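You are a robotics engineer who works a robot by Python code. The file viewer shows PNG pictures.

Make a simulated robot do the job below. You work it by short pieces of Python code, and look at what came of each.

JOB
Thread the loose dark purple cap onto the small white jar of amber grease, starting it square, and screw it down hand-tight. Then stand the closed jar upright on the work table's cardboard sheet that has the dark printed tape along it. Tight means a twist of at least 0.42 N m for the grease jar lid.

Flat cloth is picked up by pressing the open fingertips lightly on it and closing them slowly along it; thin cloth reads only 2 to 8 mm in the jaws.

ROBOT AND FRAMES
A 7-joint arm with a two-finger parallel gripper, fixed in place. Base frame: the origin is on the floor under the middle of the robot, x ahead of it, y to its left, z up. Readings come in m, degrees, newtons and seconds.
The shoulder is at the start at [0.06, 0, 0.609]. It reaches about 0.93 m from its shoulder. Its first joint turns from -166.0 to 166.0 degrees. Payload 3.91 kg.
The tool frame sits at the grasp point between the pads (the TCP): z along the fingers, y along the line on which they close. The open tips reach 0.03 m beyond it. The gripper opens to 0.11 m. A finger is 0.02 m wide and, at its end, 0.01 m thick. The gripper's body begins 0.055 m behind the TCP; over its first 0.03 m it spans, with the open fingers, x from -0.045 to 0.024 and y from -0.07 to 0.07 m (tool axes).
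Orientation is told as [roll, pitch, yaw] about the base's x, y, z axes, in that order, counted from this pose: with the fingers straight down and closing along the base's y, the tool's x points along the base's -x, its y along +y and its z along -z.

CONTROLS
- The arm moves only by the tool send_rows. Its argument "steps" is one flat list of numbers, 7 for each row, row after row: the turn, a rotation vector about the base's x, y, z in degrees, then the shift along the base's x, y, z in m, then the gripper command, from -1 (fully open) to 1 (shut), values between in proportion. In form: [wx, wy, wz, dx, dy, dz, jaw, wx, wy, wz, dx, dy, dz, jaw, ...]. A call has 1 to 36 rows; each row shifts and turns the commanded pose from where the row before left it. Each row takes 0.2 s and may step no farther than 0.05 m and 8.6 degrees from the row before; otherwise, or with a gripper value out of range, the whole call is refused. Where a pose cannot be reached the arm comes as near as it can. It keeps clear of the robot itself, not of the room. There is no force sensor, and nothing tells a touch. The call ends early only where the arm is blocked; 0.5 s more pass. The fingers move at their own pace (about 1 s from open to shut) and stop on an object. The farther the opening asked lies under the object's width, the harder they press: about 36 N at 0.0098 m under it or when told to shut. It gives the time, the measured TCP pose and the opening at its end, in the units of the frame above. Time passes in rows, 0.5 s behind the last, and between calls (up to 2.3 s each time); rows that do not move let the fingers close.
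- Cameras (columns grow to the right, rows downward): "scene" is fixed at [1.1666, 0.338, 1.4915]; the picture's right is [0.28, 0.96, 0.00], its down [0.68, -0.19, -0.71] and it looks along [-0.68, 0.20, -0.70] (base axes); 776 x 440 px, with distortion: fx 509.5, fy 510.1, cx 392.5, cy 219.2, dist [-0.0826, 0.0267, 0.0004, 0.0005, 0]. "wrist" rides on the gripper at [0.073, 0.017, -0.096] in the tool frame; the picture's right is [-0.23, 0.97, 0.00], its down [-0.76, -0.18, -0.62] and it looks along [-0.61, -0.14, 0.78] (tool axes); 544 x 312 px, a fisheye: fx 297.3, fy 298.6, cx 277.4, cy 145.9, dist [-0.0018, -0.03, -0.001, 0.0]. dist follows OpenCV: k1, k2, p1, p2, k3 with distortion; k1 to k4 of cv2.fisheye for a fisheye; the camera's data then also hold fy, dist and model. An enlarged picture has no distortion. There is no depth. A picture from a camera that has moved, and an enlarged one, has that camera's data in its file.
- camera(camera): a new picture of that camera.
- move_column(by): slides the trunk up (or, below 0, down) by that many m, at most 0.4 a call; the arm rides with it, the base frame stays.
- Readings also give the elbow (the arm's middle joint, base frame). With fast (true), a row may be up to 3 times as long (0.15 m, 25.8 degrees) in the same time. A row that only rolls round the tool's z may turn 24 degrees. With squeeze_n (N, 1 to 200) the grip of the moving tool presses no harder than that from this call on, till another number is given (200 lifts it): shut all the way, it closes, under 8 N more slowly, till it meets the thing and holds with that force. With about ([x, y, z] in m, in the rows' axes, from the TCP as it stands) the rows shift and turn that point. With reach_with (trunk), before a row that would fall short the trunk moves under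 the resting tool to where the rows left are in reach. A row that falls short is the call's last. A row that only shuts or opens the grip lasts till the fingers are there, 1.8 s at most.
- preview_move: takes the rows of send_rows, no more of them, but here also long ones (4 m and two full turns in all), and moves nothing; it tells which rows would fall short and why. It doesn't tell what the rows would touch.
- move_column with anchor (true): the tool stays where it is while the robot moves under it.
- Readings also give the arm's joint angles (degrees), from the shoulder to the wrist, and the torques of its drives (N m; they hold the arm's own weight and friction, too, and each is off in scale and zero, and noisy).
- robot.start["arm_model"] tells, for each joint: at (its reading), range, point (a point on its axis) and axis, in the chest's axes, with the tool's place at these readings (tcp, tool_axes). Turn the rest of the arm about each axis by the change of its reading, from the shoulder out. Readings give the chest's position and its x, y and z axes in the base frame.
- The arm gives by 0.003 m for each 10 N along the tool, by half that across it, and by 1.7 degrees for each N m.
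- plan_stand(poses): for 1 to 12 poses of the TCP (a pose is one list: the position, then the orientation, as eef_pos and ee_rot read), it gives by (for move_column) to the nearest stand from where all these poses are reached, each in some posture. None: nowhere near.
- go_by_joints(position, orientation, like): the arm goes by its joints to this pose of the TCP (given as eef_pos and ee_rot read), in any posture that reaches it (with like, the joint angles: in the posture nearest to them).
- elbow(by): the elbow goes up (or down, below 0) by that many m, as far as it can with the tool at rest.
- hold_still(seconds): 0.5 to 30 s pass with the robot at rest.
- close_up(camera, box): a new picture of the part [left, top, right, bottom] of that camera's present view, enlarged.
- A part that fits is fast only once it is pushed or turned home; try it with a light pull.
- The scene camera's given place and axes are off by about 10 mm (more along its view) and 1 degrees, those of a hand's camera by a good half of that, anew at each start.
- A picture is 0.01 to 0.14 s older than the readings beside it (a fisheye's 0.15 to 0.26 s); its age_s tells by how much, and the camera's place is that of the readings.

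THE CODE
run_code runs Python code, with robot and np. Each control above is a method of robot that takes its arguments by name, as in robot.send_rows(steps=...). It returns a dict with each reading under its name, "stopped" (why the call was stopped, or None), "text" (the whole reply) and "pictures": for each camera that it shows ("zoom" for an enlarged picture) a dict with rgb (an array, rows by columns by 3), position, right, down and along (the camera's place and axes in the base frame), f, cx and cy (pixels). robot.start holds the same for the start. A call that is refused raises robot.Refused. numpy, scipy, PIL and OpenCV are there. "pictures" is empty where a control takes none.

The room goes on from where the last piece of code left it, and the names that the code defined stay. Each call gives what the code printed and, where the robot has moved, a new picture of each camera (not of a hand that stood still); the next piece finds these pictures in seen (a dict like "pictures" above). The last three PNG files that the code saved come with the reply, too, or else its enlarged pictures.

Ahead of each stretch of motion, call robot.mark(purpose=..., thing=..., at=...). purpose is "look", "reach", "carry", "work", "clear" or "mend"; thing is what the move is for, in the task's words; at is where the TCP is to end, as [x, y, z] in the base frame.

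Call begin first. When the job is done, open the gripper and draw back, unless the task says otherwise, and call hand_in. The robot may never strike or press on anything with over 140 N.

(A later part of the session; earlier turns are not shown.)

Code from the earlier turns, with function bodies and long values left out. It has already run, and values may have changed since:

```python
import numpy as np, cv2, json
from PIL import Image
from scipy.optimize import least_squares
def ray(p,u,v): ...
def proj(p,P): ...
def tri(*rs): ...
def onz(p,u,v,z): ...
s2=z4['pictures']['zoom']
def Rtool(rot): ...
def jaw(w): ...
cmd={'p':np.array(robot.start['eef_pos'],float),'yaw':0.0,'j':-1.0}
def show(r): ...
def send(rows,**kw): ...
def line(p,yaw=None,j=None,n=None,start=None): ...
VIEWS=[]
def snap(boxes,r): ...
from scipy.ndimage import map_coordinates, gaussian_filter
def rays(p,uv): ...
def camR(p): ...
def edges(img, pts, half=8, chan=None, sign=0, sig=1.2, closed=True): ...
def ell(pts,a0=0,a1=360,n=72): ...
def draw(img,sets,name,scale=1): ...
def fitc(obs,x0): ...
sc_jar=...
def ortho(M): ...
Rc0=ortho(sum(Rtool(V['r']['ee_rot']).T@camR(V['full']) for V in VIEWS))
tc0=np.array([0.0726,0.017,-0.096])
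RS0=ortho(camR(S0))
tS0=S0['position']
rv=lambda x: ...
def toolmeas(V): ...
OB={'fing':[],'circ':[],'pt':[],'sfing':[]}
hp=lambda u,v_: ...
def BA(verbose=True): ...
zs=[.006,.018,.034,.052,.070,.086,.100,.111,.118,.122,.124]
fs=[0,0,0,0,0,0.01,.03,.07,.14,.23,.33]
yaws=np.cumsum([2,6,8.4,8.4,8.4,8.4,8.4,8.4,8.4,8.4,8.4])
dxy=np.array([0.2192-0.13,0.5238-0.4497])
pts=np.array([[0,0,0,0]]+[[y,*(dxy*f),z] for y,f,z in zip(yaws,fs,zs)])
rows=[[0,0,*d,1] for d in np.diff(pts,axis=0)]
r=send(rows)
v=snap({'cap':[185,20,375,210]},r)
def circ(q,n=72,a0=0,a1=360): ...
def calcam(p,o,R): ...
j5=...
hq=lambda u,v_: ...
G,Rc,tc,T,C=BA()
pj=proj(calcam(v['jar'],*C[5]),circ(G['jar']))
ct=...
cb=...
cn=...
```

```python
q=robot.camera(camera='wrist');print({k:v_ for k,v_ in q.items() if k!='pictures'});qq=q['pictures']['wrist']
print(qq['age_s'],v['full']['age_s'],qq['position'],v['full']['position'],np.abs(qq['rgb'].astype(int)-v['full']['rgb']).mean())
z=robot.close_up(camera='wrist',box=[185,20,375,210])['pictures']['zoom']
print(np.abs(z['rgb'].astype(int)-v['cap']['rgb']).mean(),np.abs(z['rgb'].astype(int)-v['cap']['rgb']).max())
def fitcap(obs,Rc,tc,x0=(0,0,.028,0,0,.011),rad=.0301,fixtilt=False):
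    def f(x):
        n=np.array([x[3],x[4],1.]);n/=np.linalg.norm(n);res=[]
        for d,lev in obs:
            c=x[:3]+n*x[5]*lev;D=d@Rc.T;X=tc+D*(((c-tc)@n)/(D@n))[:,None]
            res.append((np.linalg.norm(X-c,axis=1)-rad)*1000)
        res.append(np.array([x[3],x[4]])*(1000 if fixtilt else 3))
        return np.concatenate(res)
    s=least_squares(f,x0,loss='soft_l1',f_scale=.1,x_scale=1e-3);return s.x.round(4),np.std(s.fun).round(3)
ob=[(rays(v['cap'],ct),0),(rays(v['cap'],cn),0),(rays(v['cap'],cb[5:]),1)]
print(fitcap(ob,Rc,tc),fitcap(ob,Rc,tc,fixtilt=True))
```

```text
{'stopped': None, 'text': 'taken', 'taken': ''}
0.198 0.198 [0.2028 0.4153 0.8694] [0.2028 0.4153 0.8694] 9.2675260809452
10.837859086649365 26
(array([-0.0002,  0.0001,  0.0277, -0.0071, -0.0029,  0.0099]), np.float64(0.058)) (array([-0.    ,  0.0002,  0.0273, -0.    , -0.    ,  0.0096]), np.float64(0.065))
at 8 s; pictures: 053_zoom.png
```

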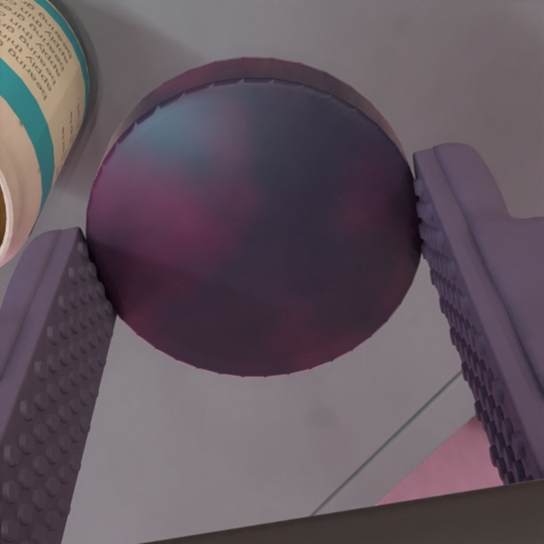

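```python
LAST={1:(5,[.0103,.0061,-.025]),2:(6.25,[.00375,.00175,-.02475]),3:(0,[0,0,-.003]),5:(8.4,[.0089,.0074,.002])}
def BA(verbose=True):
    names={'wc':np.zeros(6),'sc':np.zeros(6),'fg':np.array([.01,.0005,.03]),'cap':np.array([.127,.447,.62,.0305]),'jar':np.array([.214,.522,.71,.027]),
           'g1':np.array([.25,.38]),'k1':np.array([.27,.38]),'g2':np.array([0,.38]),'zc':np.array([.615]),'lam':np.array([.1,.1])}
    for i in range(len(VIEWS)): names['v%d'%i]=np.zeros(6)
    idx={};k=0
    for n_,a in names.items(): idx[n_]=slice(k,k+len(a));k+=len(a)
    x0=np.concatenate(list(names.values()))
    TM=[toolmeas(V) for V in VIEWS]
    def model(x):
        g={n_:x[s] for n_,s in idx.items()}
        Rc=rv(g['wc'][3:])@Rc0;tc=tc0+g['wc'][:3]
        T=[((pa+pb)/2+g['v%d'%i][:3],rv(g['v%d'%i][3:])@Rm) for i,(pa,pb,Rm) in enumerate(TM)]
        C={}
        for i,(p,R) in enumerate(T):
            ly,lp=LAST.get(i,(0,[0,0,0]));R=rv([0,0,-np.radians(ly)*g['lam'][0]])@R;p=p-g['lam'][1]*np.array(lp)
            C[i]=(p+R@tc,R@Rc)
        C['S']=(tS0+g['sc'][:3],rv(g['sc'][3:])@RS0)
        return g,Rc,tc,T,C
    def f(x,parts=False):
        g,Rc,tc,T,C=model(x);res={}
        res['prior']=np.r_[g['wc'][:3]/.004,g['wc'][3:]/np.radians(.5),g['sc'][:3]/.01,g['sc'][3:]/np.radians(.8),(g['fg']-[.01,.0005,.03])/[.0005,.0007,.0004],(g['lam']-.1)/.2]
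        res['pose']=np.concatenate([np.r_[g['v%d'%i][:3]/.0007,g['v%d'%i][3:]/np.radians(.12)] for i in range(len(VIEWS))])
        def pr(o,R,X,d,s): 
            c=R.T@(X-o);c/=np.linalg.norm(c);return (c-d)/s
        fp=lambda i,sx,sy:np.array([sx*g['fg'][0],sy*(VIEWS[i]['r']['width']/2+g['fg'][1]),g['fg'][2]])
        res['fing']=np.concatenate([pr(tc,Rc,fp(i,sx,sy),d,.0012) for i,sx,sy,d in OB['fing']])
        res['sfing']=np.concatenate([pr(*C['S'],T[i][0]+T[i][1]@fp(i,sx,sy),d,.0006) for i,sx,sy,d in OB['sfing']])
        res['pt']=np.concatenate([pr(*C[i],np.r_[g[n_],g['zc']],d,.0015 if i!='S' else .0008) for i,n_,d in OB['pt']])
        for m,(i,n_,d) in enumerate(OB['circ']):
            o,R=C[i];D=d@R.T;q=g[n_];X=o+D*((q[2]-o[2])/D[:,2])[:,None]
            res['c%s%s%d'%(i,n_,m)]=(np.hypot(X[:,0]-q[0],X[:,1]-q[1])-q[3])/(.0002*np.sqrt(len(d)/5))
        return res if parts else np.concatenate(list(res.values()))
    s=least_squares(f,x0,x_scale=1e-3,loss='soft_l1',f_scale=2)
    cov=np.linalg.pinv(s.jac.T@s.jac);sd=np.sqrt(np.diag(cov))
    if verbose:
        for n_,sl in idx.items(): print(n_,s.x[sl].round(4),'+-',sd[sl].round(4))
        print({k:round(float(np.sqrt(np.mean(v_**2))),2) for k,v_ in f(s.x,True).items()})
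    return model(s.x)
G,Rc,tc,T,C=BA()
print(fitcap(ob,Rc,tc),fitcap(ob,Rc,tc,fixtilt=True))
for V,t in zip(VIEWS,T): print((t[0]-V['cmd'][0]).round(4))
```

```text
wc [-0.0054 -0.0001  0.0031 -0.0055 -0.0043  0.001 ] +- [0.0006 0.0004 0.0007 0.0023 0.0033 0.0015]
sc [-0.0071 -0.0013 -0.0014  0.0035 -0.0097 -0.0034] +- [0.0054 0.0046 0.0059 0.0041 0.0041 0.005 ]
fg [0.0099 0.0009 0.03  ] +- [0.0001 0.0002 0.0004]
cap [0.1312 0.4502 0.6217 0.0302] +- [0.0005 0.0005 0.0009 0.0002]
jar [0.2201 0.5238 0.7084 0.027 ] +- [0.0007 0.0007 0.0009 0.0001]
g1 [0.251  0.3809] +- [0.0013 0.0008]
k1 [0.2735 0.3807] +- [0.0014 0.0009]
g2 [0.0133 0.3821] +- [0.0008 0.0009]
zc [0.6165] +- [0.0014]
lam [0.137  0.0498] +- [0.0346 0.0283]
v0 [-0.0004  0.0008  0.0007  0.0018  0.0024 -0.0005] +- [0.0006 0.0007 0.0007 0.0019 0.0022 0.002 ]
v1 [-0.      0.0006  0.0002 -0.0017 -0.0017  0.003 ] +- [0.0005 0.0005 0.0006 0.002  0.002  0.0022]
v2 [ 0.0004  0.0007 -0.0009  0.001   0.0003  0.0031] +- [0.0005 0.0005 0.0006 0.0021 0.002  0.0024]
v3 [ 0.0012 -0.0008  0.0005 -0.0003 -0.0003  0.    ] +- [0.0006 0.0006 0.0006 0.0021 0.0021 0.0021]
v4 [-0.  0. -0.  0. -0. -0.] +- [0.0007 0.0007 0.0007 0.0021 0.0021 0.0021]
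v5 [-0.0011 -0.0023 -0.0005  0.0001  0.002  -0.0059] +- [0.0007 0.0007 0.0006 0.002  0.0023 0.004 ]
{'prior': 0.52, 'pose': 1.08, 'fing': 0.56, 'sfing': 0.37, 'pt': 0.74, 'c0cap0': 0.18, 'c1cap1': 0.1, 'c2cap2': 0.1, 'cScap3': 0.19, 'c0jar4': 0.37, 'c1jar5': 0.31, 'cSjar6': 0.13, 'c3cap7': 0.14, 'c5jar8': 0.17}
(array([-0.0005,  0.0001,  0.0282, -0.0046, -0.0032,  0.0099]), np.float64(0.058)) (array([-0.0003,  0.0001,  0.028 , -0.    , -0.    ,  0.0097]), np.float64(0.062))
[0.0003 0.002  0.0013]
[ 0.0005  0.0021 -0.0012]
[-0.0003  0.0024 -0.0008]
[0.0019 0.0019 0.0016]
[0.0005 0.0021 0.0016]
[-0.0007  0.0003 -0.0001]
at 8 s; pictures: none, as the robot has not moved
```

```python
def prof(n,up=2,down=3):
    w=np.ones(n)
    for i in range(up): w[i]=min(w[i],(i+1)/(up+1))
    for i in range(down): w[n-1-i]=min(w[n-1-i],((i+.6)/(down+.6))**1.5)
    return w/w.sum()
def smooth(p,yaw=None,j=None,n=6,up=1,down=3):
    yaw=cmd['yaw'] if yaw is None else yaw;j=cmd['j'] if j is None else j
    d=np.array(p,float)-cmd['p'];dy=yaw-cmd['yaw'];w=prof(n,up,down);cw=np.cumsum(w)
    return [[0,0,dy*a,*(d*a),cmd['j']+(j-cmd['j'])*c] for a,c in zip(w,cw)]
robot.mark(purpose='carry',thing='dark purple cap',at=[0.220,0.524,0.738])
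rows=smooth([0.2197,0.5223,0.776],yaw=236,n=14,up=1,down=3);print(np.array(rows)[:,2].round(2))
r=send(rows)
v=snap({'cap':[190,0,360,170]},r);LAST[len(VIEWS)-1]=(rows[-1][2],rows[-1][3:6])
v['sc']=robot.close_up(camera='scene',box=[315,125,400,200])['pictures']['zoom']
draw(v['cap']['rgb'],[],'g.png',2);draw(v['sc']['rgb'],[],'h.png',2)
print(toolmeas(v)[:2])
```

```text
[4.24 8.49 8.49 8.49 8.49 8.49 8.49 8.49 8.49 8.49 8.49 5.21 2.51 0.58]
cmd [0.2197 0.5223 0.776 ] 236.0
{'stopped': None, 'clock': 12.4, 'eef_pos': [0.2189, 0.5223, 0.7761], 'ee_rot': [0.3, -0.2, -123.8], 'width': 0.0576, 'joint angles': [-65.2, 26.8, 13.3, 60.4, -6.0, 93.4, -159.4], 'joint torques': [0.49, -19.94, -0.2, -7.7, -0.05, 0.07, 0.03], 'elbow': [0.1344, 0.1896, 0.9255], 'chest position': [0.0004, 0.0019, 0.6079]}
(array([0.2189, 0.5223, 0.7761]), array([0.22100521, 0.52424153, 0.77654514]))
at 12 s; pictures: scene, wrist, g.png, h.png
```

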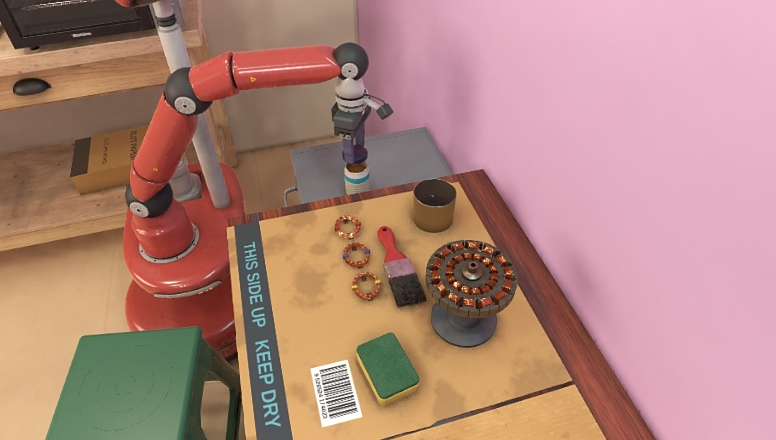

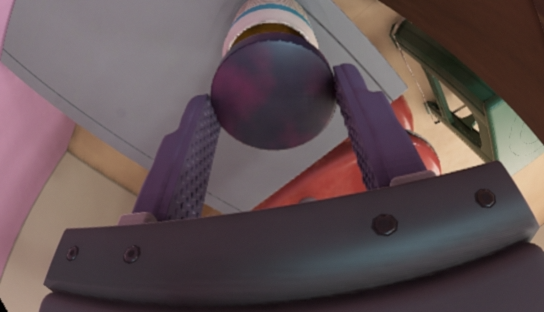

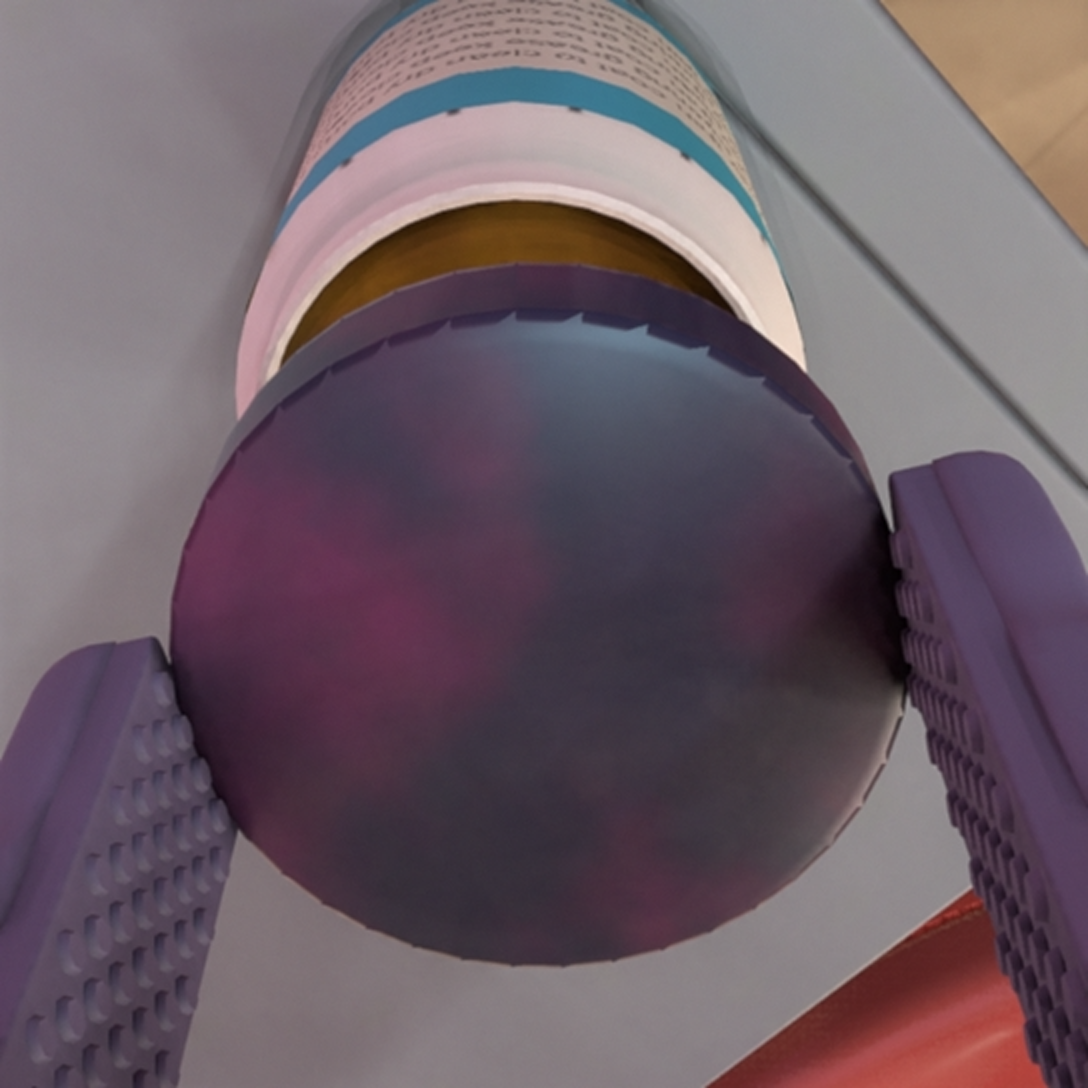

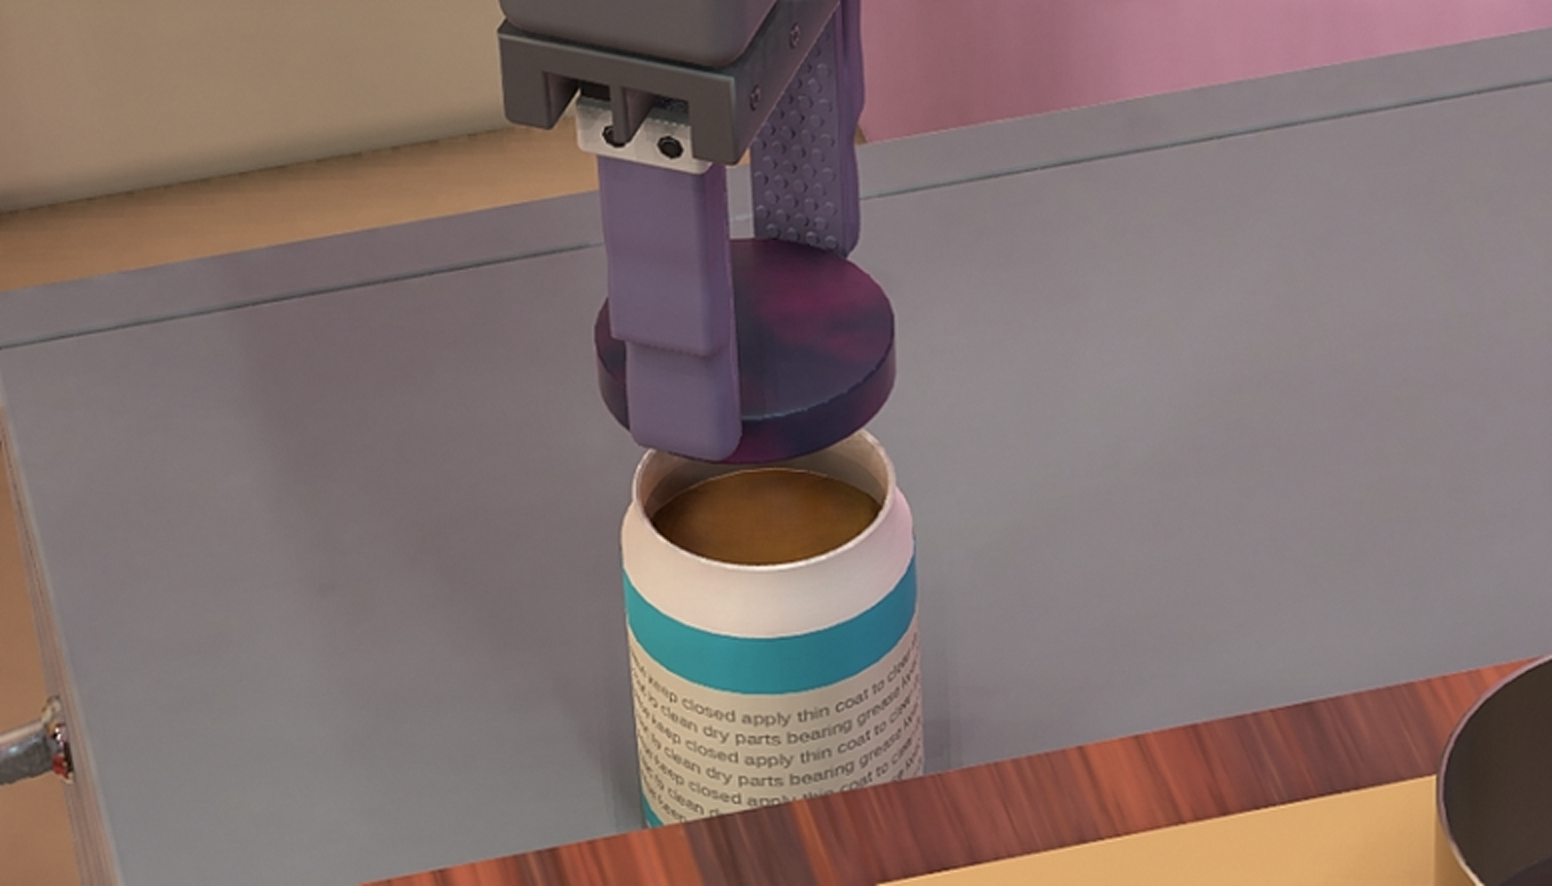

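```python
V5=VIEWS[5];V6=VIEWS[6]
h2=lambda L:[((u+.5)/2-.5,(w+.5)/2-.5) for u,w in L]
def poly(L,n=40):
    from scipy.interpolate import splprep,splev
    L=np.array(L,float);tck,_=splprep(L.T,s=0,k=min(3,len(L)-1));return np.array(splev(np.linspace(0,1,n),tck)).T
ji6=edges(V6['cap']['rgb'],poly(h2([(286,350),(325,288),(400,230),(520,200),(620,220),(690,264),(728,305)])),half=3,sign=1)
jo6=edges(V6['cap']['rgb'],poly(h2([(272,350),(315,275),(395,214),(520,183),(625,203),(700,252),(745,305)])),half=3,sign=-1)
ji5=edges(V5['jar']['rgb'],poly(h2([(335,537),(400,511),(480,505),(600,537),(700,603),(780,700),(812,800)])),half=3,sign=1)
sct=edges(V6['sc']['rgb'],poly(h2([(740,239),(790,241),(840,257),(880,290),(893,320)]),20),half=3,sign=0)
sct=edges(V6['sc']['rgb'],poly(h2([(852,265),(870,280),(885,300),(893,320)]),12),half=3,sign=1,chan=[0,1,0])
sct2=edges(V6['sc']['rgb'],poly(h2([(608,296),(600,312),(595,335)]),6),half=3,sign=1,chan=[0,1,0])
scb=edges(V6['sc']['rgb'],poly(h2([(742,463),(790,458),(840,440),(878,412),(894,378)]),25),half=3,sign=1,chan=[0,1,0])
scb2=edges(V6['sc']['rgb'],poly(h2([(598,385),(607,408),(624,428)]),8),half=3,sign=1,chan=[0,1,0])
draw(V6['cap']['rgb'][:272],[ji6,jo6],'g.png',2);draw(V6['sc']['rgb'],[sct,sct2,scb,scb2],'h.png',2)
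G,Rc,tc,T,C=BA(False)
def planefit(o,R,d,z,rad=None,x0=(.22,.524,.027)):
    D=d@R.T;X=o+D*((z-o[2])/D[:,2])[:,None]
    s=least_squares(lambda x:np.r_[(np.hypot(X[:,0]-x[0],X[:,1]-x[1])-x[2])*1000,0 if rad is None else (x[2]-rad)*1e5],x0,loss='soft_l1',f_scale=.1,x_scale=1e-3);return s.x.round(5),np.std(s.fun).round(3)
D=rays(V5['jar'],ji5)@C[5][1].T;X=C[5][0]+D*((G['jar'][2]-C[5][0][2])/D[:,2])[:,None];rin=np.median(np.hypot(*(X[:,:2]-G['jar'][:2]).T));print('rin',rin,G['jar'])
capT=np.array([-.0003,.0001,.028]);capW=T[6][0]+T[6][1]@capT;print('cap (wrist est)',capW,'tcp',T[6][0])
for z in(.707,.7084,.710):print(z,planefit(*C[6],rays(V6['cap'],ji6),z,rin),planefit(*C[6],rays(V6['cap'],jo6),z,G['jar'][3]),planefit(*C[6],rays(V6['cap'],ji6),z))
print('scene: jar',planefit(*C['S'],rays(s2,sc_jar),G['jar'][2]))
print('scene: cap top',planefit(*C['S'],rays(V6['sc'],np.vstack([sct,sct2])),capW[2],.0301),'bottom',planefit(*C['S'],rays(V6['sc'],np.vstack([scb,scb2])),capW[2]-.0097,.0301))
```

```text
rin 0.025311513775712342 [0.22011919 0.52382769 0.70837035 0.02699879]
cap (wrist est) [0.21991549 0.52278173 0.74832508] tcp [0.21995261 0.52327077 0.77632257]
0.707 (array([0.21919, 0.52466, 0.02531]), np.float64(0.048)) (array([0.21915, 0.52442, 0.027  ]), np.float64(0.249)) (array([0.21898, 0.52443, 0.02558]), np.float64(0.019))
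0.7084 (array([0.21947, 0.52486, 0.02531]), np.float64(0.021)) (array([0.21939, 0.52467, 0.027  ]), np.float64(0.284)) (array([0.21943, 0.52482, 0.02536]), np.float64(0.019))
0.71 (array([0.21979, 0.5251 , 0.02531]), np.float64(0.038)) (array([0.21969, 0.52493, 0.027  ]), np.float64(0.319)) (array([0.21995, 0.52527, 0.02511]), np.float64(0.019))
scene: jar (array([0.22012, 0.52385, 0.027  ]), np.float64(0.089))
scene: cap top (array([0.21916, 0.52179, 0.0301 ]), np.float64(0.092)) bottom (array([0.21971, 0.52161, 0.0301 ]), np.float64(0.465))
at 12 s; pictures: g.png, h.png
```

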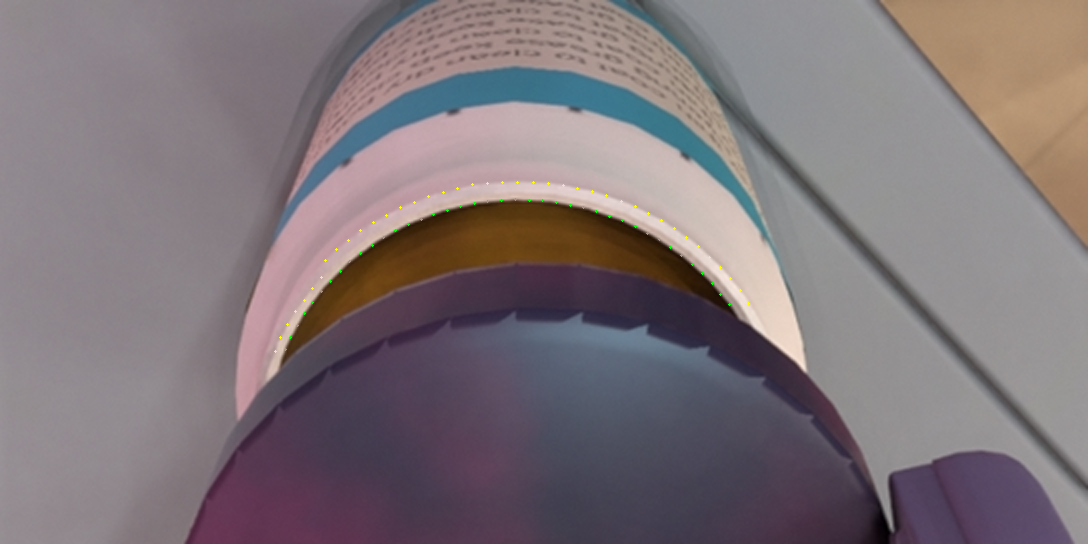

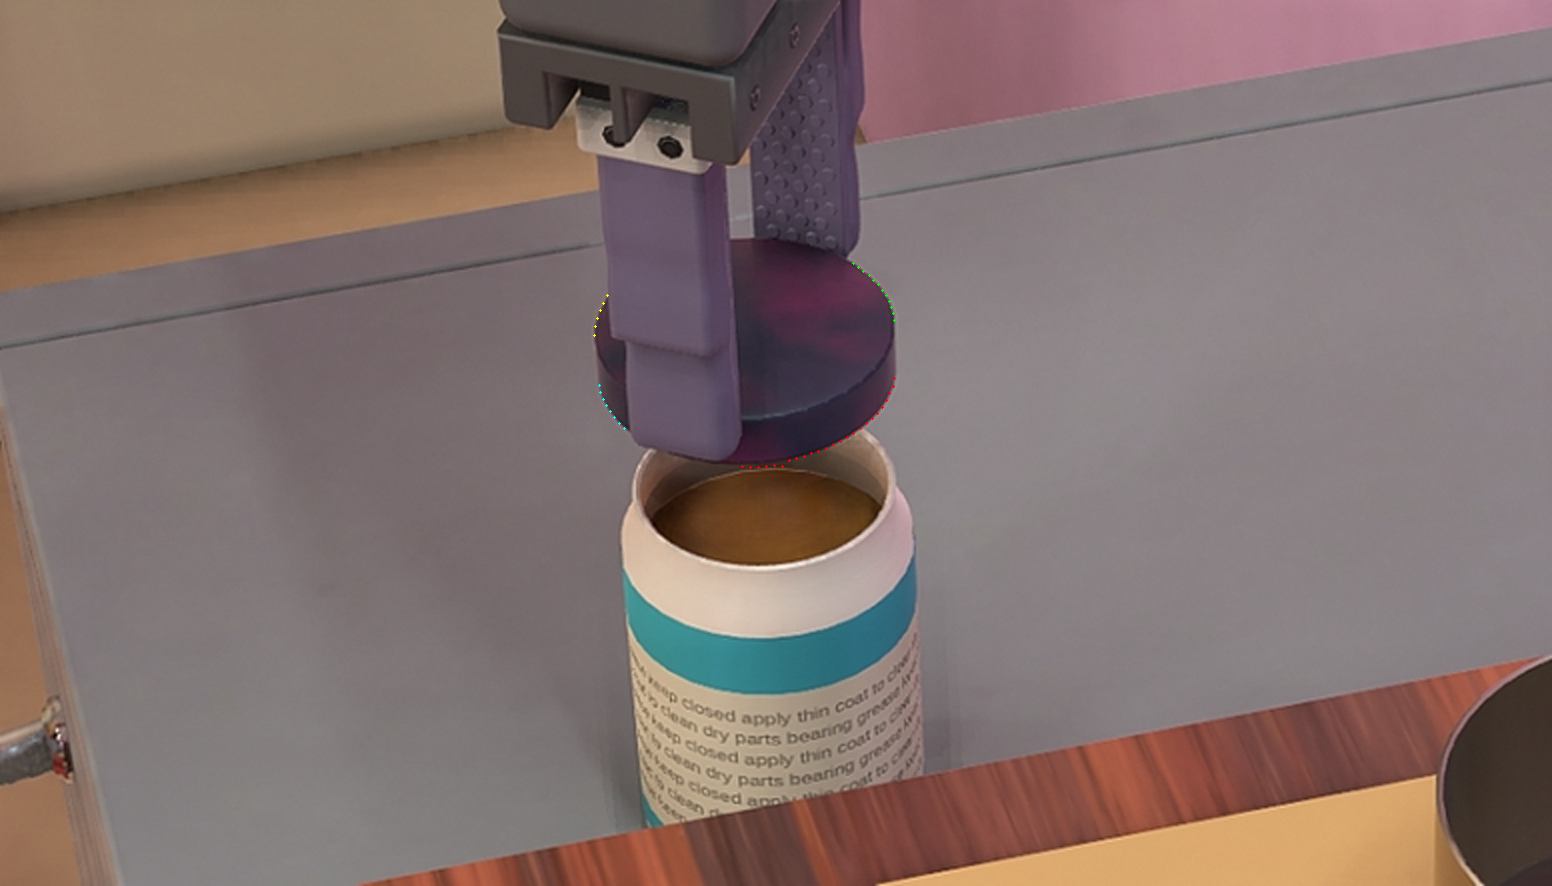

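```python
rows=smooth([0.2197,0.5243,0.747],n=3,up=1,down=1)
rows+=[[0,0,0,0,0,-.004,1],[0,0,0,0,0,-.003,1],[0,0,0,0,0,-.0015,1],[0,0,0,0,0,-.0005,1]]
r=send(rows)
def look(r,name=True):
    v=snap({'cap':[190,0,360,170]},r)
    v['sc']=robot.close_up(camera='scene',box=[320,145,395,200])['pictures']['zoom']
    draw(v['cap']['rgb'],[],'g.png');draw(v['sc']['rgb'],[],'h.png')
    pa,pb,_=toolmeas(v);print('meas-cmd',(pa-cmd['p']).round(4),(pb-cmd['p']).round(4));return v
v=look(r)
```

```text
cmd [0.2197 0.5243 0.738 ] 236.0
{'stopped': None, 'clock': 14.1, 'eef_pos': [0.2214, 0.5235, 0.7401], 'ee_rot': [0.0, -0.1, -123.9], 'width': 0.0576, 'joint angles': [-64.3, 26.5, 13.8, 66.9, -6.0, 87.1, -159.1], 'joint torques': [-0.49, -16.93, 0.39, -4.95, 0.4, 0.1, 0.18], 'elbow': [0.1404, 0.185, 0.9284], 'chest position': [0.0004, 0.0016, 0.608]}
meas-cmd [ 0.0017 -0.0008  0.0021] [0.0026 0.0009 0.0034]
at 14 s; pictures: scene, wrist, g.png, h.png
```

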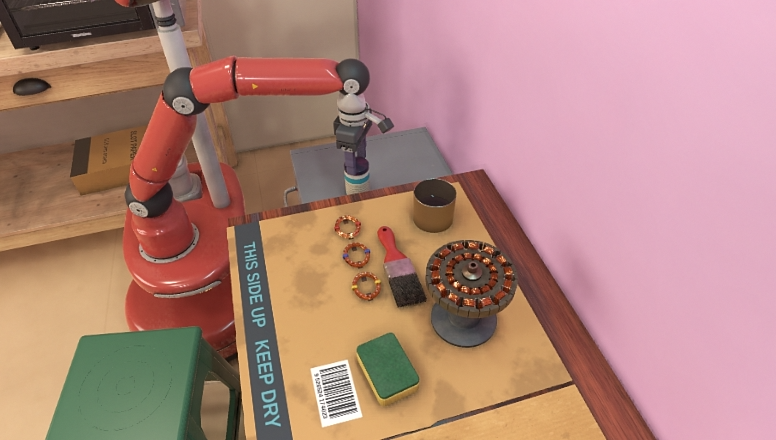

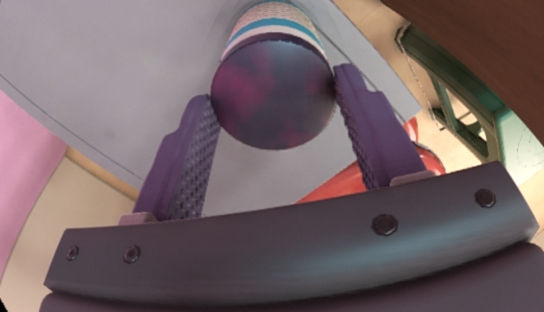

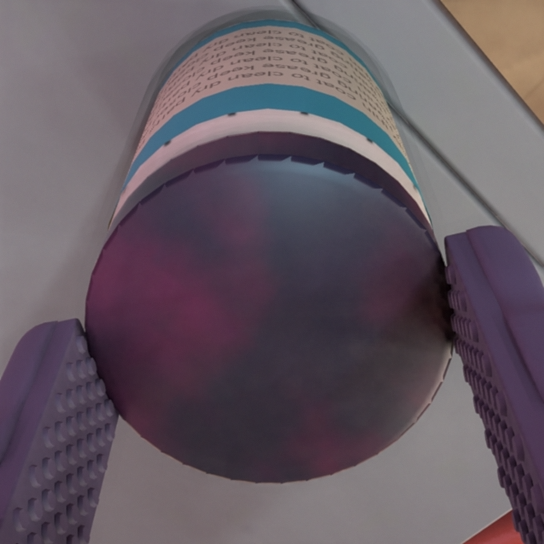

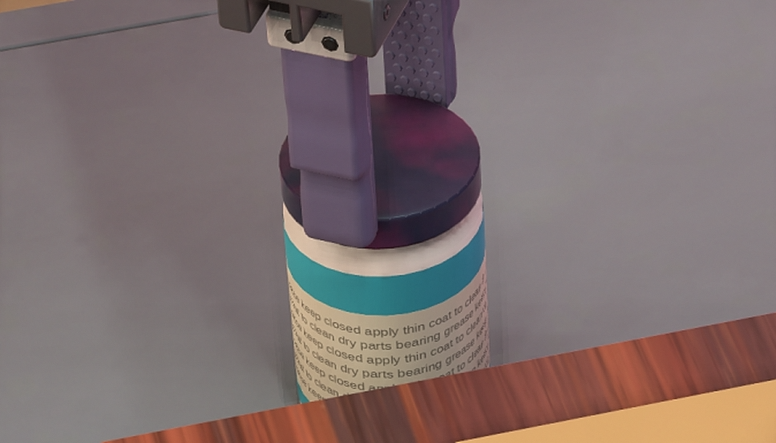

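```python
G,Rc,tc,T,C=BA(False);CS=C['S'];JAR=G['jar'].copy()
def sc(p): return calcam(p,*CS)
def silh(p,c,z,rad,half=6):
    # left/right silhouette edges of a vertical cylinder at height z -> lateral offset (m)
    o=CS[0];e=np.array([c[0]-o[0],c[1]-o[1],0]);e/=np.linalg.norm(e);l=np.array([e[1],-e[0],0])
    g=gaussian_filter(p['rgb'].astype(float),(1,1,0));out=[]
    for sg in(-1,1):
        s=sg*(rad+np.arange(-.003,.003,.00005));X=np.array([c[0],c[1],z])+s[:,None]*l;uv=proj(sc(p),X)
        val=np.stack([map_coordinates(g[...,k],[uv[:,1],uv[:,0]],order=3) for k in range(3)],1)
        out.append(s[np.argmax(np.linalg.norm(np.gradient(val,axis=0),axis=1))])
    return round((out[0]+out[1])/2*1000,2),round((out[1]-out[0])/2*1000,2)
def unwrap(p,c,rad=.0305,z0=.655,z1=.72):
    o=CS[0];a0=np.degrees(np.arctan2(o[1]-c[1],o[0]-c[0]))
    A=np.radians(a0+np.arange(-70,70,.25));Z=np.arange(z1,z0,-.0002)
    X=np.stack([c[0]+rad*np.cos(A)[None]+0*Z[:,None],c[1]+rad*np.sin(A)[None]+0*Z[:,None],Z[:,None]+0*A[None]],-1)
    uv=proj(sc(p),X.reshape(-1,3)).reshape(len(Z),len(A),2).astype(np.float32)
    return cv2.remap(p['rgb'],uv[...,0],uv[...,1],cv2.INTER_CUBIC)
for z in(.712,.708,.705,.69,.685,.68,.67): print(z,silh(v['sc'],JAR,z,.0303),silh(s2,JAR,z,.0303))
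U0=unwrap(s2,JAR,z0=.635);U=unwrap(v['sc'],JAR,z0=.635)
Image.fromarray(np.hstack([U0,U])).save('e.png')
```

```text
0.712 (np.float64(0.22), np.float64(30.08)) (np.float64(0.0), np.float64(27.3))
0.708 (np.float64(0.28), np.float64(29.78)) (np.float64(0.0), np.float64(27.3))
0.705 (np.float64(0.9), np.float64(29.4)) (np.float64(0.2), np.float64(27.8))
0.69 (np.float64(0.33), np.float64(30.03)) (np.float64(0.08), np.float64(30.03))
0.685 (np.float64(0.33), np.float64(29.33)) (np.float64(0.08), np.float64(28.93))
0.68 (np.float64(-1.33), np.float64(28.63)) (np.float64(0.23), np.float64(30.38))
0.67 (np.float64(0.43), np.float64(29.48)) (np.float64(0.15), np.float64(29.05))
at 14 s; pictures: e.png
```

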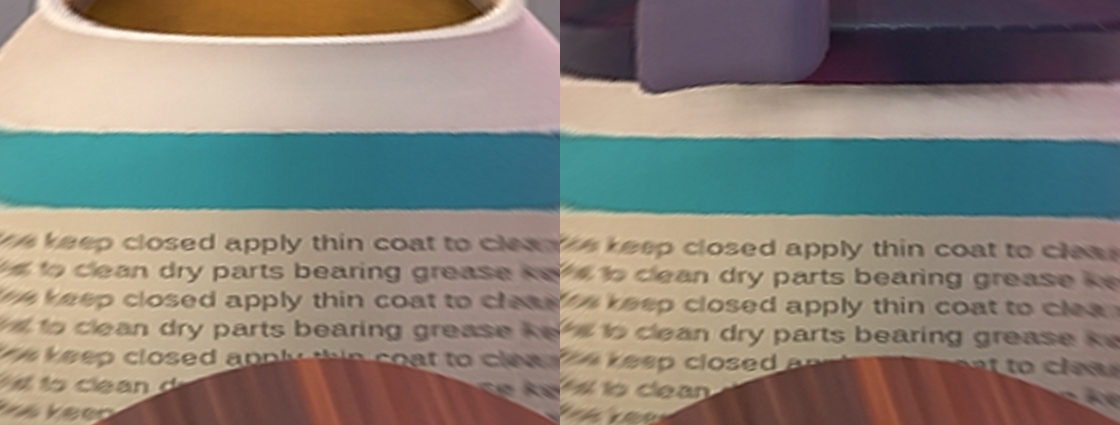

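```python
robot.mark(purpose='work',thing='dark purple cap',at=[0.2205,0.524,0.739])
rows=[[0,0,-4,0.0004,0,-0.0004,1],[0,0,-8,0.0004,0,-0.0004,1]]+[[0,0,-17,0,0,0,1]]*6+[[0,0,-6,0,0,-0.0005,1]]
r=send(rows)
v=look(r);U=unwrap(v['sc'],JAR,z0=.635);Image.fromarray(np.hstack([U0,U])).save('e.png')
```

```text
cmd [0.2205 0.5243 0.7367] 116.0
{'stopped': None, 'clock': 16.4, 'eef_pos': [0.2192, 0.5247, 0.7417], 'ee_rot': [-0.1, -0.2, 115.9], 'width': 0.0576, 'joint angles': [-77.1, 26.0, -6.6, 67.2, 2.9, 86.5, -44.9], 'joint torques': [0.04, -15.61, -2.2, -4.7, -0.16, 0.36, 0.17], 'elbow': [0.1034, 0.1916, 0.93], 'chest position': [0.0002, 0.0016, 0.6074]}
meas-cmd [-0.0013  0.0004  0.005 ] [0.0009 0.0028 0.0046]
at 16 s; pictures: scene, wrist, g.png, h.png, e.png
```

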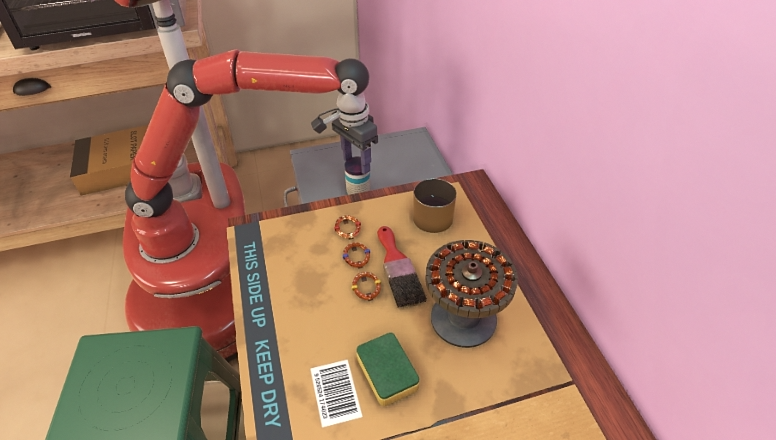

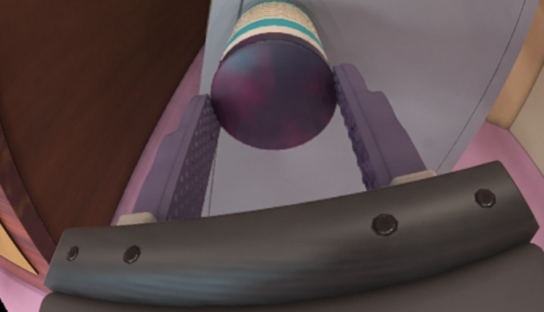

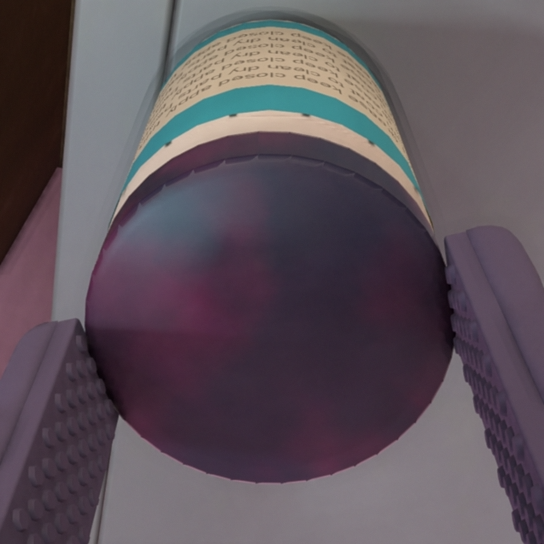

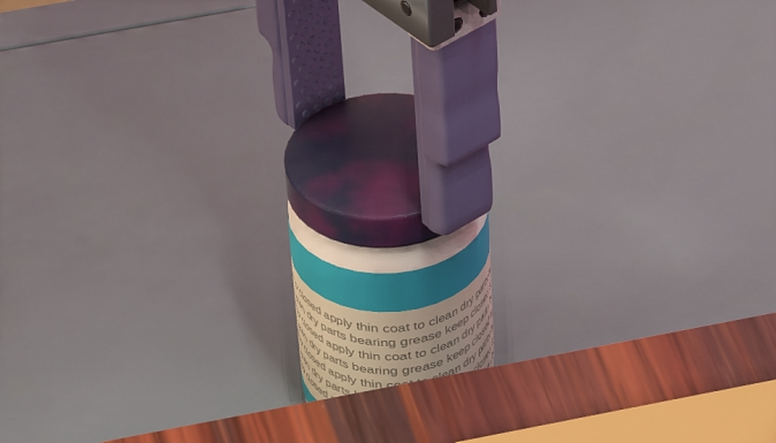

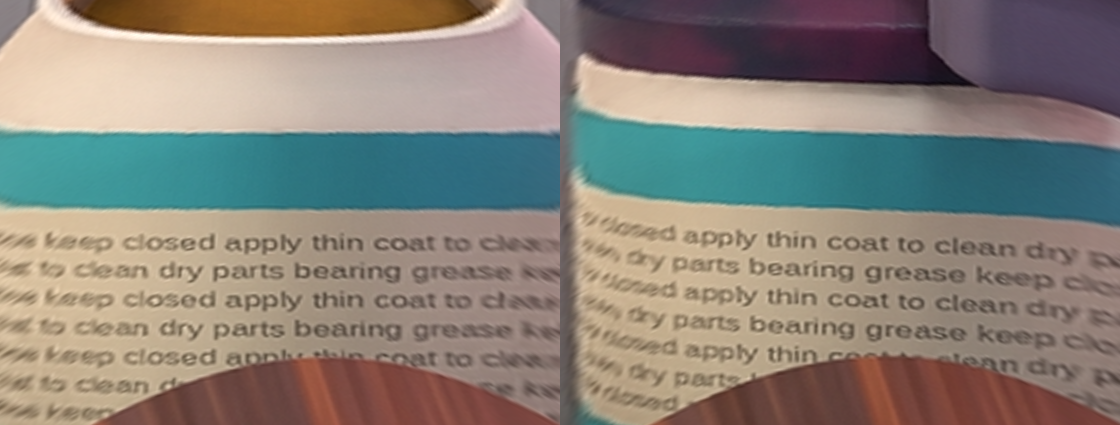

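```python
def centre(p,c0):
    # jar centre from the teal band's two edges, whose heights are known from the first view
    c=np.array(c0[:2],float)
    for it in range(3):
        U=unwrap(p,c,z0=.635).astype(float);t=U[...,2]-U[...,0];t=gaussian_filter(t,(1.5,3))
        cols=np.arange(60,500,10);e1=[];e2=[]
        for k in cols:
            d=np.gradient(t[:,k])
            def sub(d,a,b):
                i=a+np.argmax(d[a:b]);return i+.5*(d[i-1]-d[i+1])/(d[i-1]-2*d[i]+d[i+1])
            e1.append(sub(d,105,170));e2.append(sub(-d,180,245))
        e1=np.array(e1);e2=np.array(e2)
        o=CS[0];a0=np.arctan2(o[1]-c[1],o[0]-c[0]);A=a0+np.radians(-70+cols*.25)
        obs=[]
        for e in(e1,e2):
            X=np.c_[c[0]+.0305*np.cos(A),c[1]+.0305*np.sin(A),.72-e*.0002];obs.append(X-o)
        def f(x):
            res=[]
            for D,z in zip(obs,ZB):
                X=o+D*((z-o[2])/D[:,2])[:,None];res.append((np.hypot(X[:,0]-x[0],X[:,1]-x[1])-RB)*1000)
            return np.concatenate(res)
        s=least_squares(f,c,loss='soft_l1',f_scale=.1,x_scale=1e-3);c=s.x
    return c,np.std(s.fun),np.median(e1),np.median(e2)
ZB=(.72-132*.0002,.72-208.5*.0002);RB=.0305
def rot(Ua,Ub,lo=-90,hi=90):
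    # turn (deg, clockwise positive) of the label in Ub against Ua
    def hpf(U):
        g=U.astype(float).mean(2)[222:345];return gaussian_filter(g,1)-gaussian_filter(g,8)
    a,b=hpf(Ua),hpf(Ub);best=[]
    for s in range(int(lo*4),int(hi*4)):
        i0=max(70,70+s);i1=min(490,490+s)
        if i1-i0<60: continue
        x=a[:,i0:i1];y=b[:,i0-s:i1-s];best.append(((x*y).sum()/np.sqrt((x*x).sum()*(y*y).sum()),s/4))
    return max(best)
def capgap(U,cols):
    g=gaussian_filter(U.astype(float)[...,1],(1.2,3));out=[]
    for k in cols:
        d=np.gradient(g[:,k]);i=60+np.argmax(d[60:115]);out.append(i+.5*(d[i-1]-d[i+1])/(d[i-1]-2*d[i]+d[i+1]))
    return np.round(out,1)
cJ=centre(s2,JAR);print(cJ);U0=unwrap(s2,cJ[0],z0=.635)
Us={}
for i in(7,8):
    c=centre(VIEWS[i]['sc'],JAR);Us[i]=unwrap(VIEWS[i]['sc'],c[0],z0=.635);print(i,c,rot(U0,Us[i]),capgap(Us[i],range(40,540,40)))
Image.fromarray(np.hstack([Us[7],Us[8]])).save('e.png')
print(robot.close_up(camera='scene',box=[330,150,385,195])['pictures']['zoom']['f'])
```

```text
(array([0.22021154, 0.52385476]), np.float64(0.05550883408006649), np.float64(131.9206024928234), np.float64(208.5153738905962))
7 (array([0.22151993, 0.52381864]), np.float64(0.051405144954072314), np.float64(131.9444904347742), np.float64(208.48335398311275)) (np.float64(0.9785490243015807), 0.25) [76.5 87.5 84.1 78.9 79.  78.3 78.3 78.5 78.3 77.8 76.7 76.  74.9]
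8 (array([0.22045536, 0.5255444 ]), np.float64(0.05819620336828566), np.float64(132.0386200840382), np.float64(208.3981353896416)) (np.float64(0.9016752835949741), 29.75) [81.1 81.7 82.  82.4 82.6 82.7 82.6 82.7 82.2 82.5 87.  90.4 98.9]
4998.7
at 16 s; pictures: e.png
```

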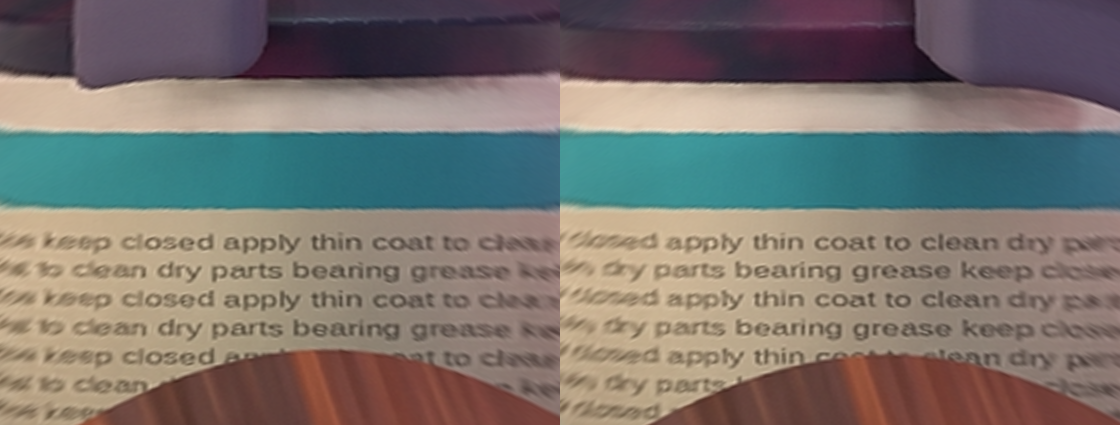

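```python
STATE=[]
def check(r):
    v=look(r);c=centre(v['sc'],JAR);U=unwrap(v['sc'],c[0],z0=.635);v['U']=U;v['c']=c[0]
    prev=STATE[-1];q=rot(prev['U'],U,-20,100);v['jrot']=prev['jrot']+q[1];STATE.append(v)
    print('jar at',c[0].round(4),'fit',round(c[1],2),'label turn',q,'total',v['jrot'],'cap on jar',236-cmd['yaw']+OFF-v['jrot'],'skirt',capgap(U,range(40,540,40)))
    Image.fromarray(np.hstack([prev['U'],U])).save('e.png');return v
OFF=0
STATE.append({'U':Us[8],'jrot':29.75})
rows=[[0,0,-1,0,-0.0003,-0.002,1],[0,0,-5,0,-0.0003,-0.0015,1]]+[[0,0,-13,0,0,-0.00012,1]]*8+[[0,0,-6,0,0,0,1]]
r=send(rows);v=check(r)
```

```text
cmd [0.2205 0.5237 0.7322] 0.0
{'stopped': None, 'clock': 18.9, 'eef_pos': [0.2192, 0.525, 0.7397], 'ee_rot': [0.0, -0.3, 0.4], 'width': 0.0576, 'joint angles': [-91.1, 28.0, -29.5, 67.5, 13.3, 87.3, 63.6], 'joint torques': [-0.41, -12.62, -2.53, -0.77, 0.01, 0.27, 0.19], 'elbow': [0.0746, 0.2052, 0.9229], 'chest position': [0.0002, 0.0021, 0.6074]}
meas-cmd [-0.0013  0.0013  0.0075] [0.0009 0.0012 0.0068]
jar at [0.2213 0.5244] fit 0.06 label turn (np.float64(0.9745298861480837), 2.75) total 32.5 cap on jar 203.5 skirt [85.2 86.5 87.  87.1 87.3 87.3 87.2 87.2 86.9 86.  85.1 83.9 83.1]
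at 19 s; pictures: scene, wrist, g.png, h.png, e.png
```

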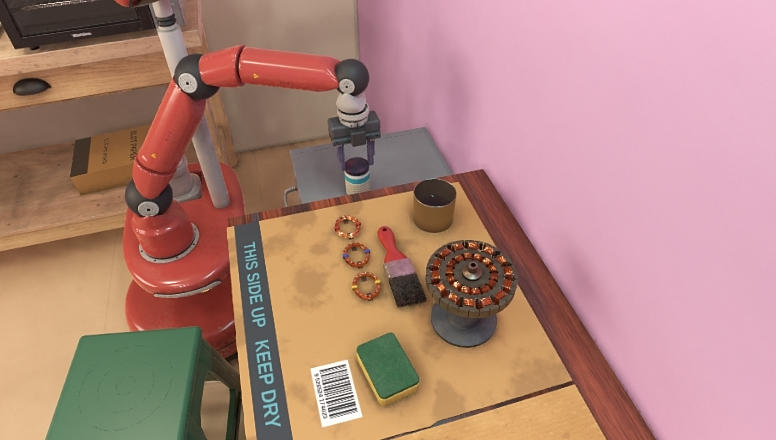

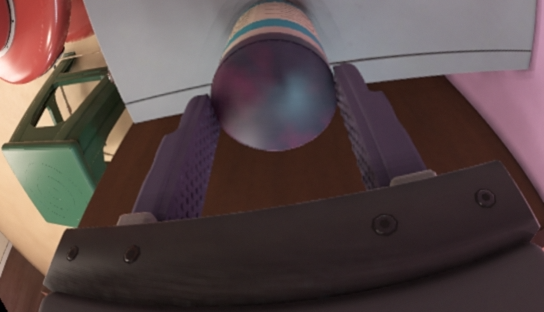

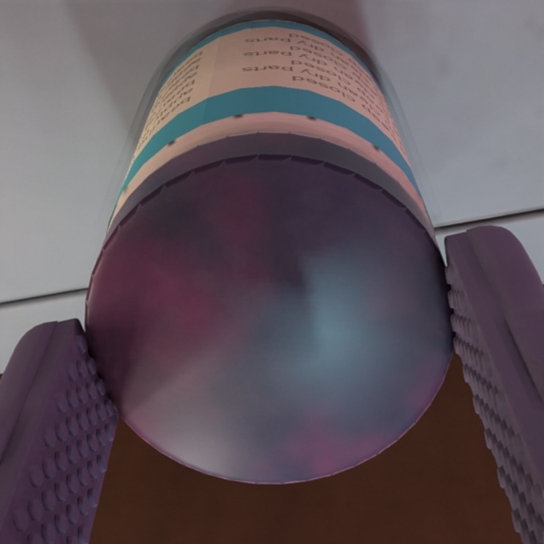

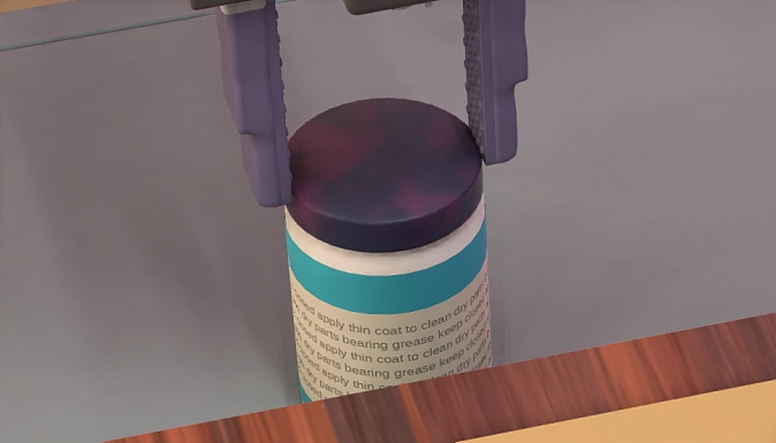

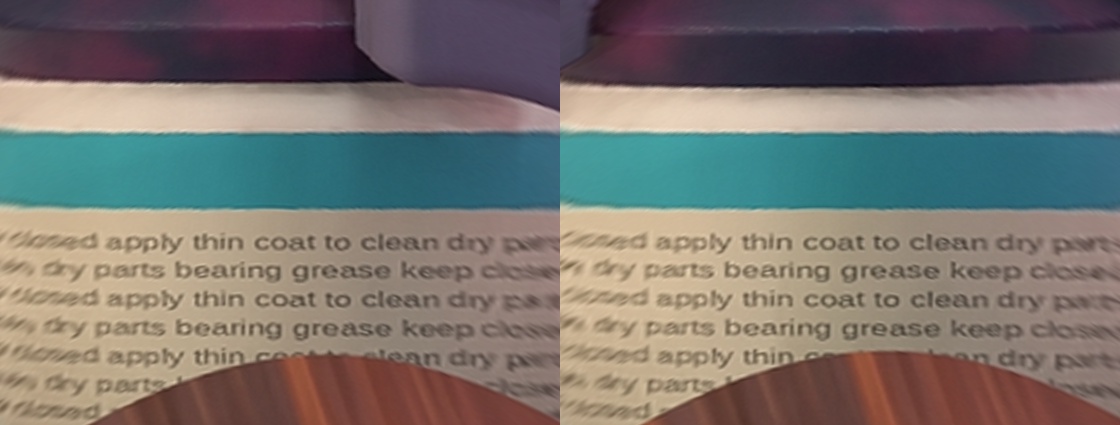

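```python
rows=[[0,0,-2,0,0,-0.0018,1],[0,0,-7,0,0,-0.0014,1]]+[[0,0,-11,0,0,-0.0001,1]]*5+[[0,0,-6,0,0,0,1],[0,0,-2,0,0,0,1]]
r=send(rows);v=check(r)
```

```text
cmd [0.2205 0.5237 0.7285] -72.0
{'stopped': None, 'clock': 20.9, 'eef_pos': [0.2215, 0.5253, 0.7393], 'ee_rot': [0.2, 0.4, -71.5], 'width': 0.0576, 'joint angles': [-98.7, 31.1, -44.1, 67.5, 21.3, 88.7, 130.2], 'joint torques': [1.27, -6.79, -2.39, 1.98, -0.46, 0.36, 0.17], 'elbow': [0.0504, 0.2182, 0.9115], 'chest position': [-0.0002, 0.0017, 0.6074]}
meas-cmd [0.001  0.0016 0.0108] [0.0004 0.002  0.0102]
jar at [0.2217 0.5243] fit 0.05 label turn (np.float64(0.9713762697135254), 0.75) total 33.25 cap on jar 274.75 skirt [ 88.2  89.7  89.9  90.2  90.4  90.5  90.6  90.5  90.2  92.4  94.2 100.7
 111.4]
at 21 s; pictures: scene, wrist, g.png, h.png, e.png
```

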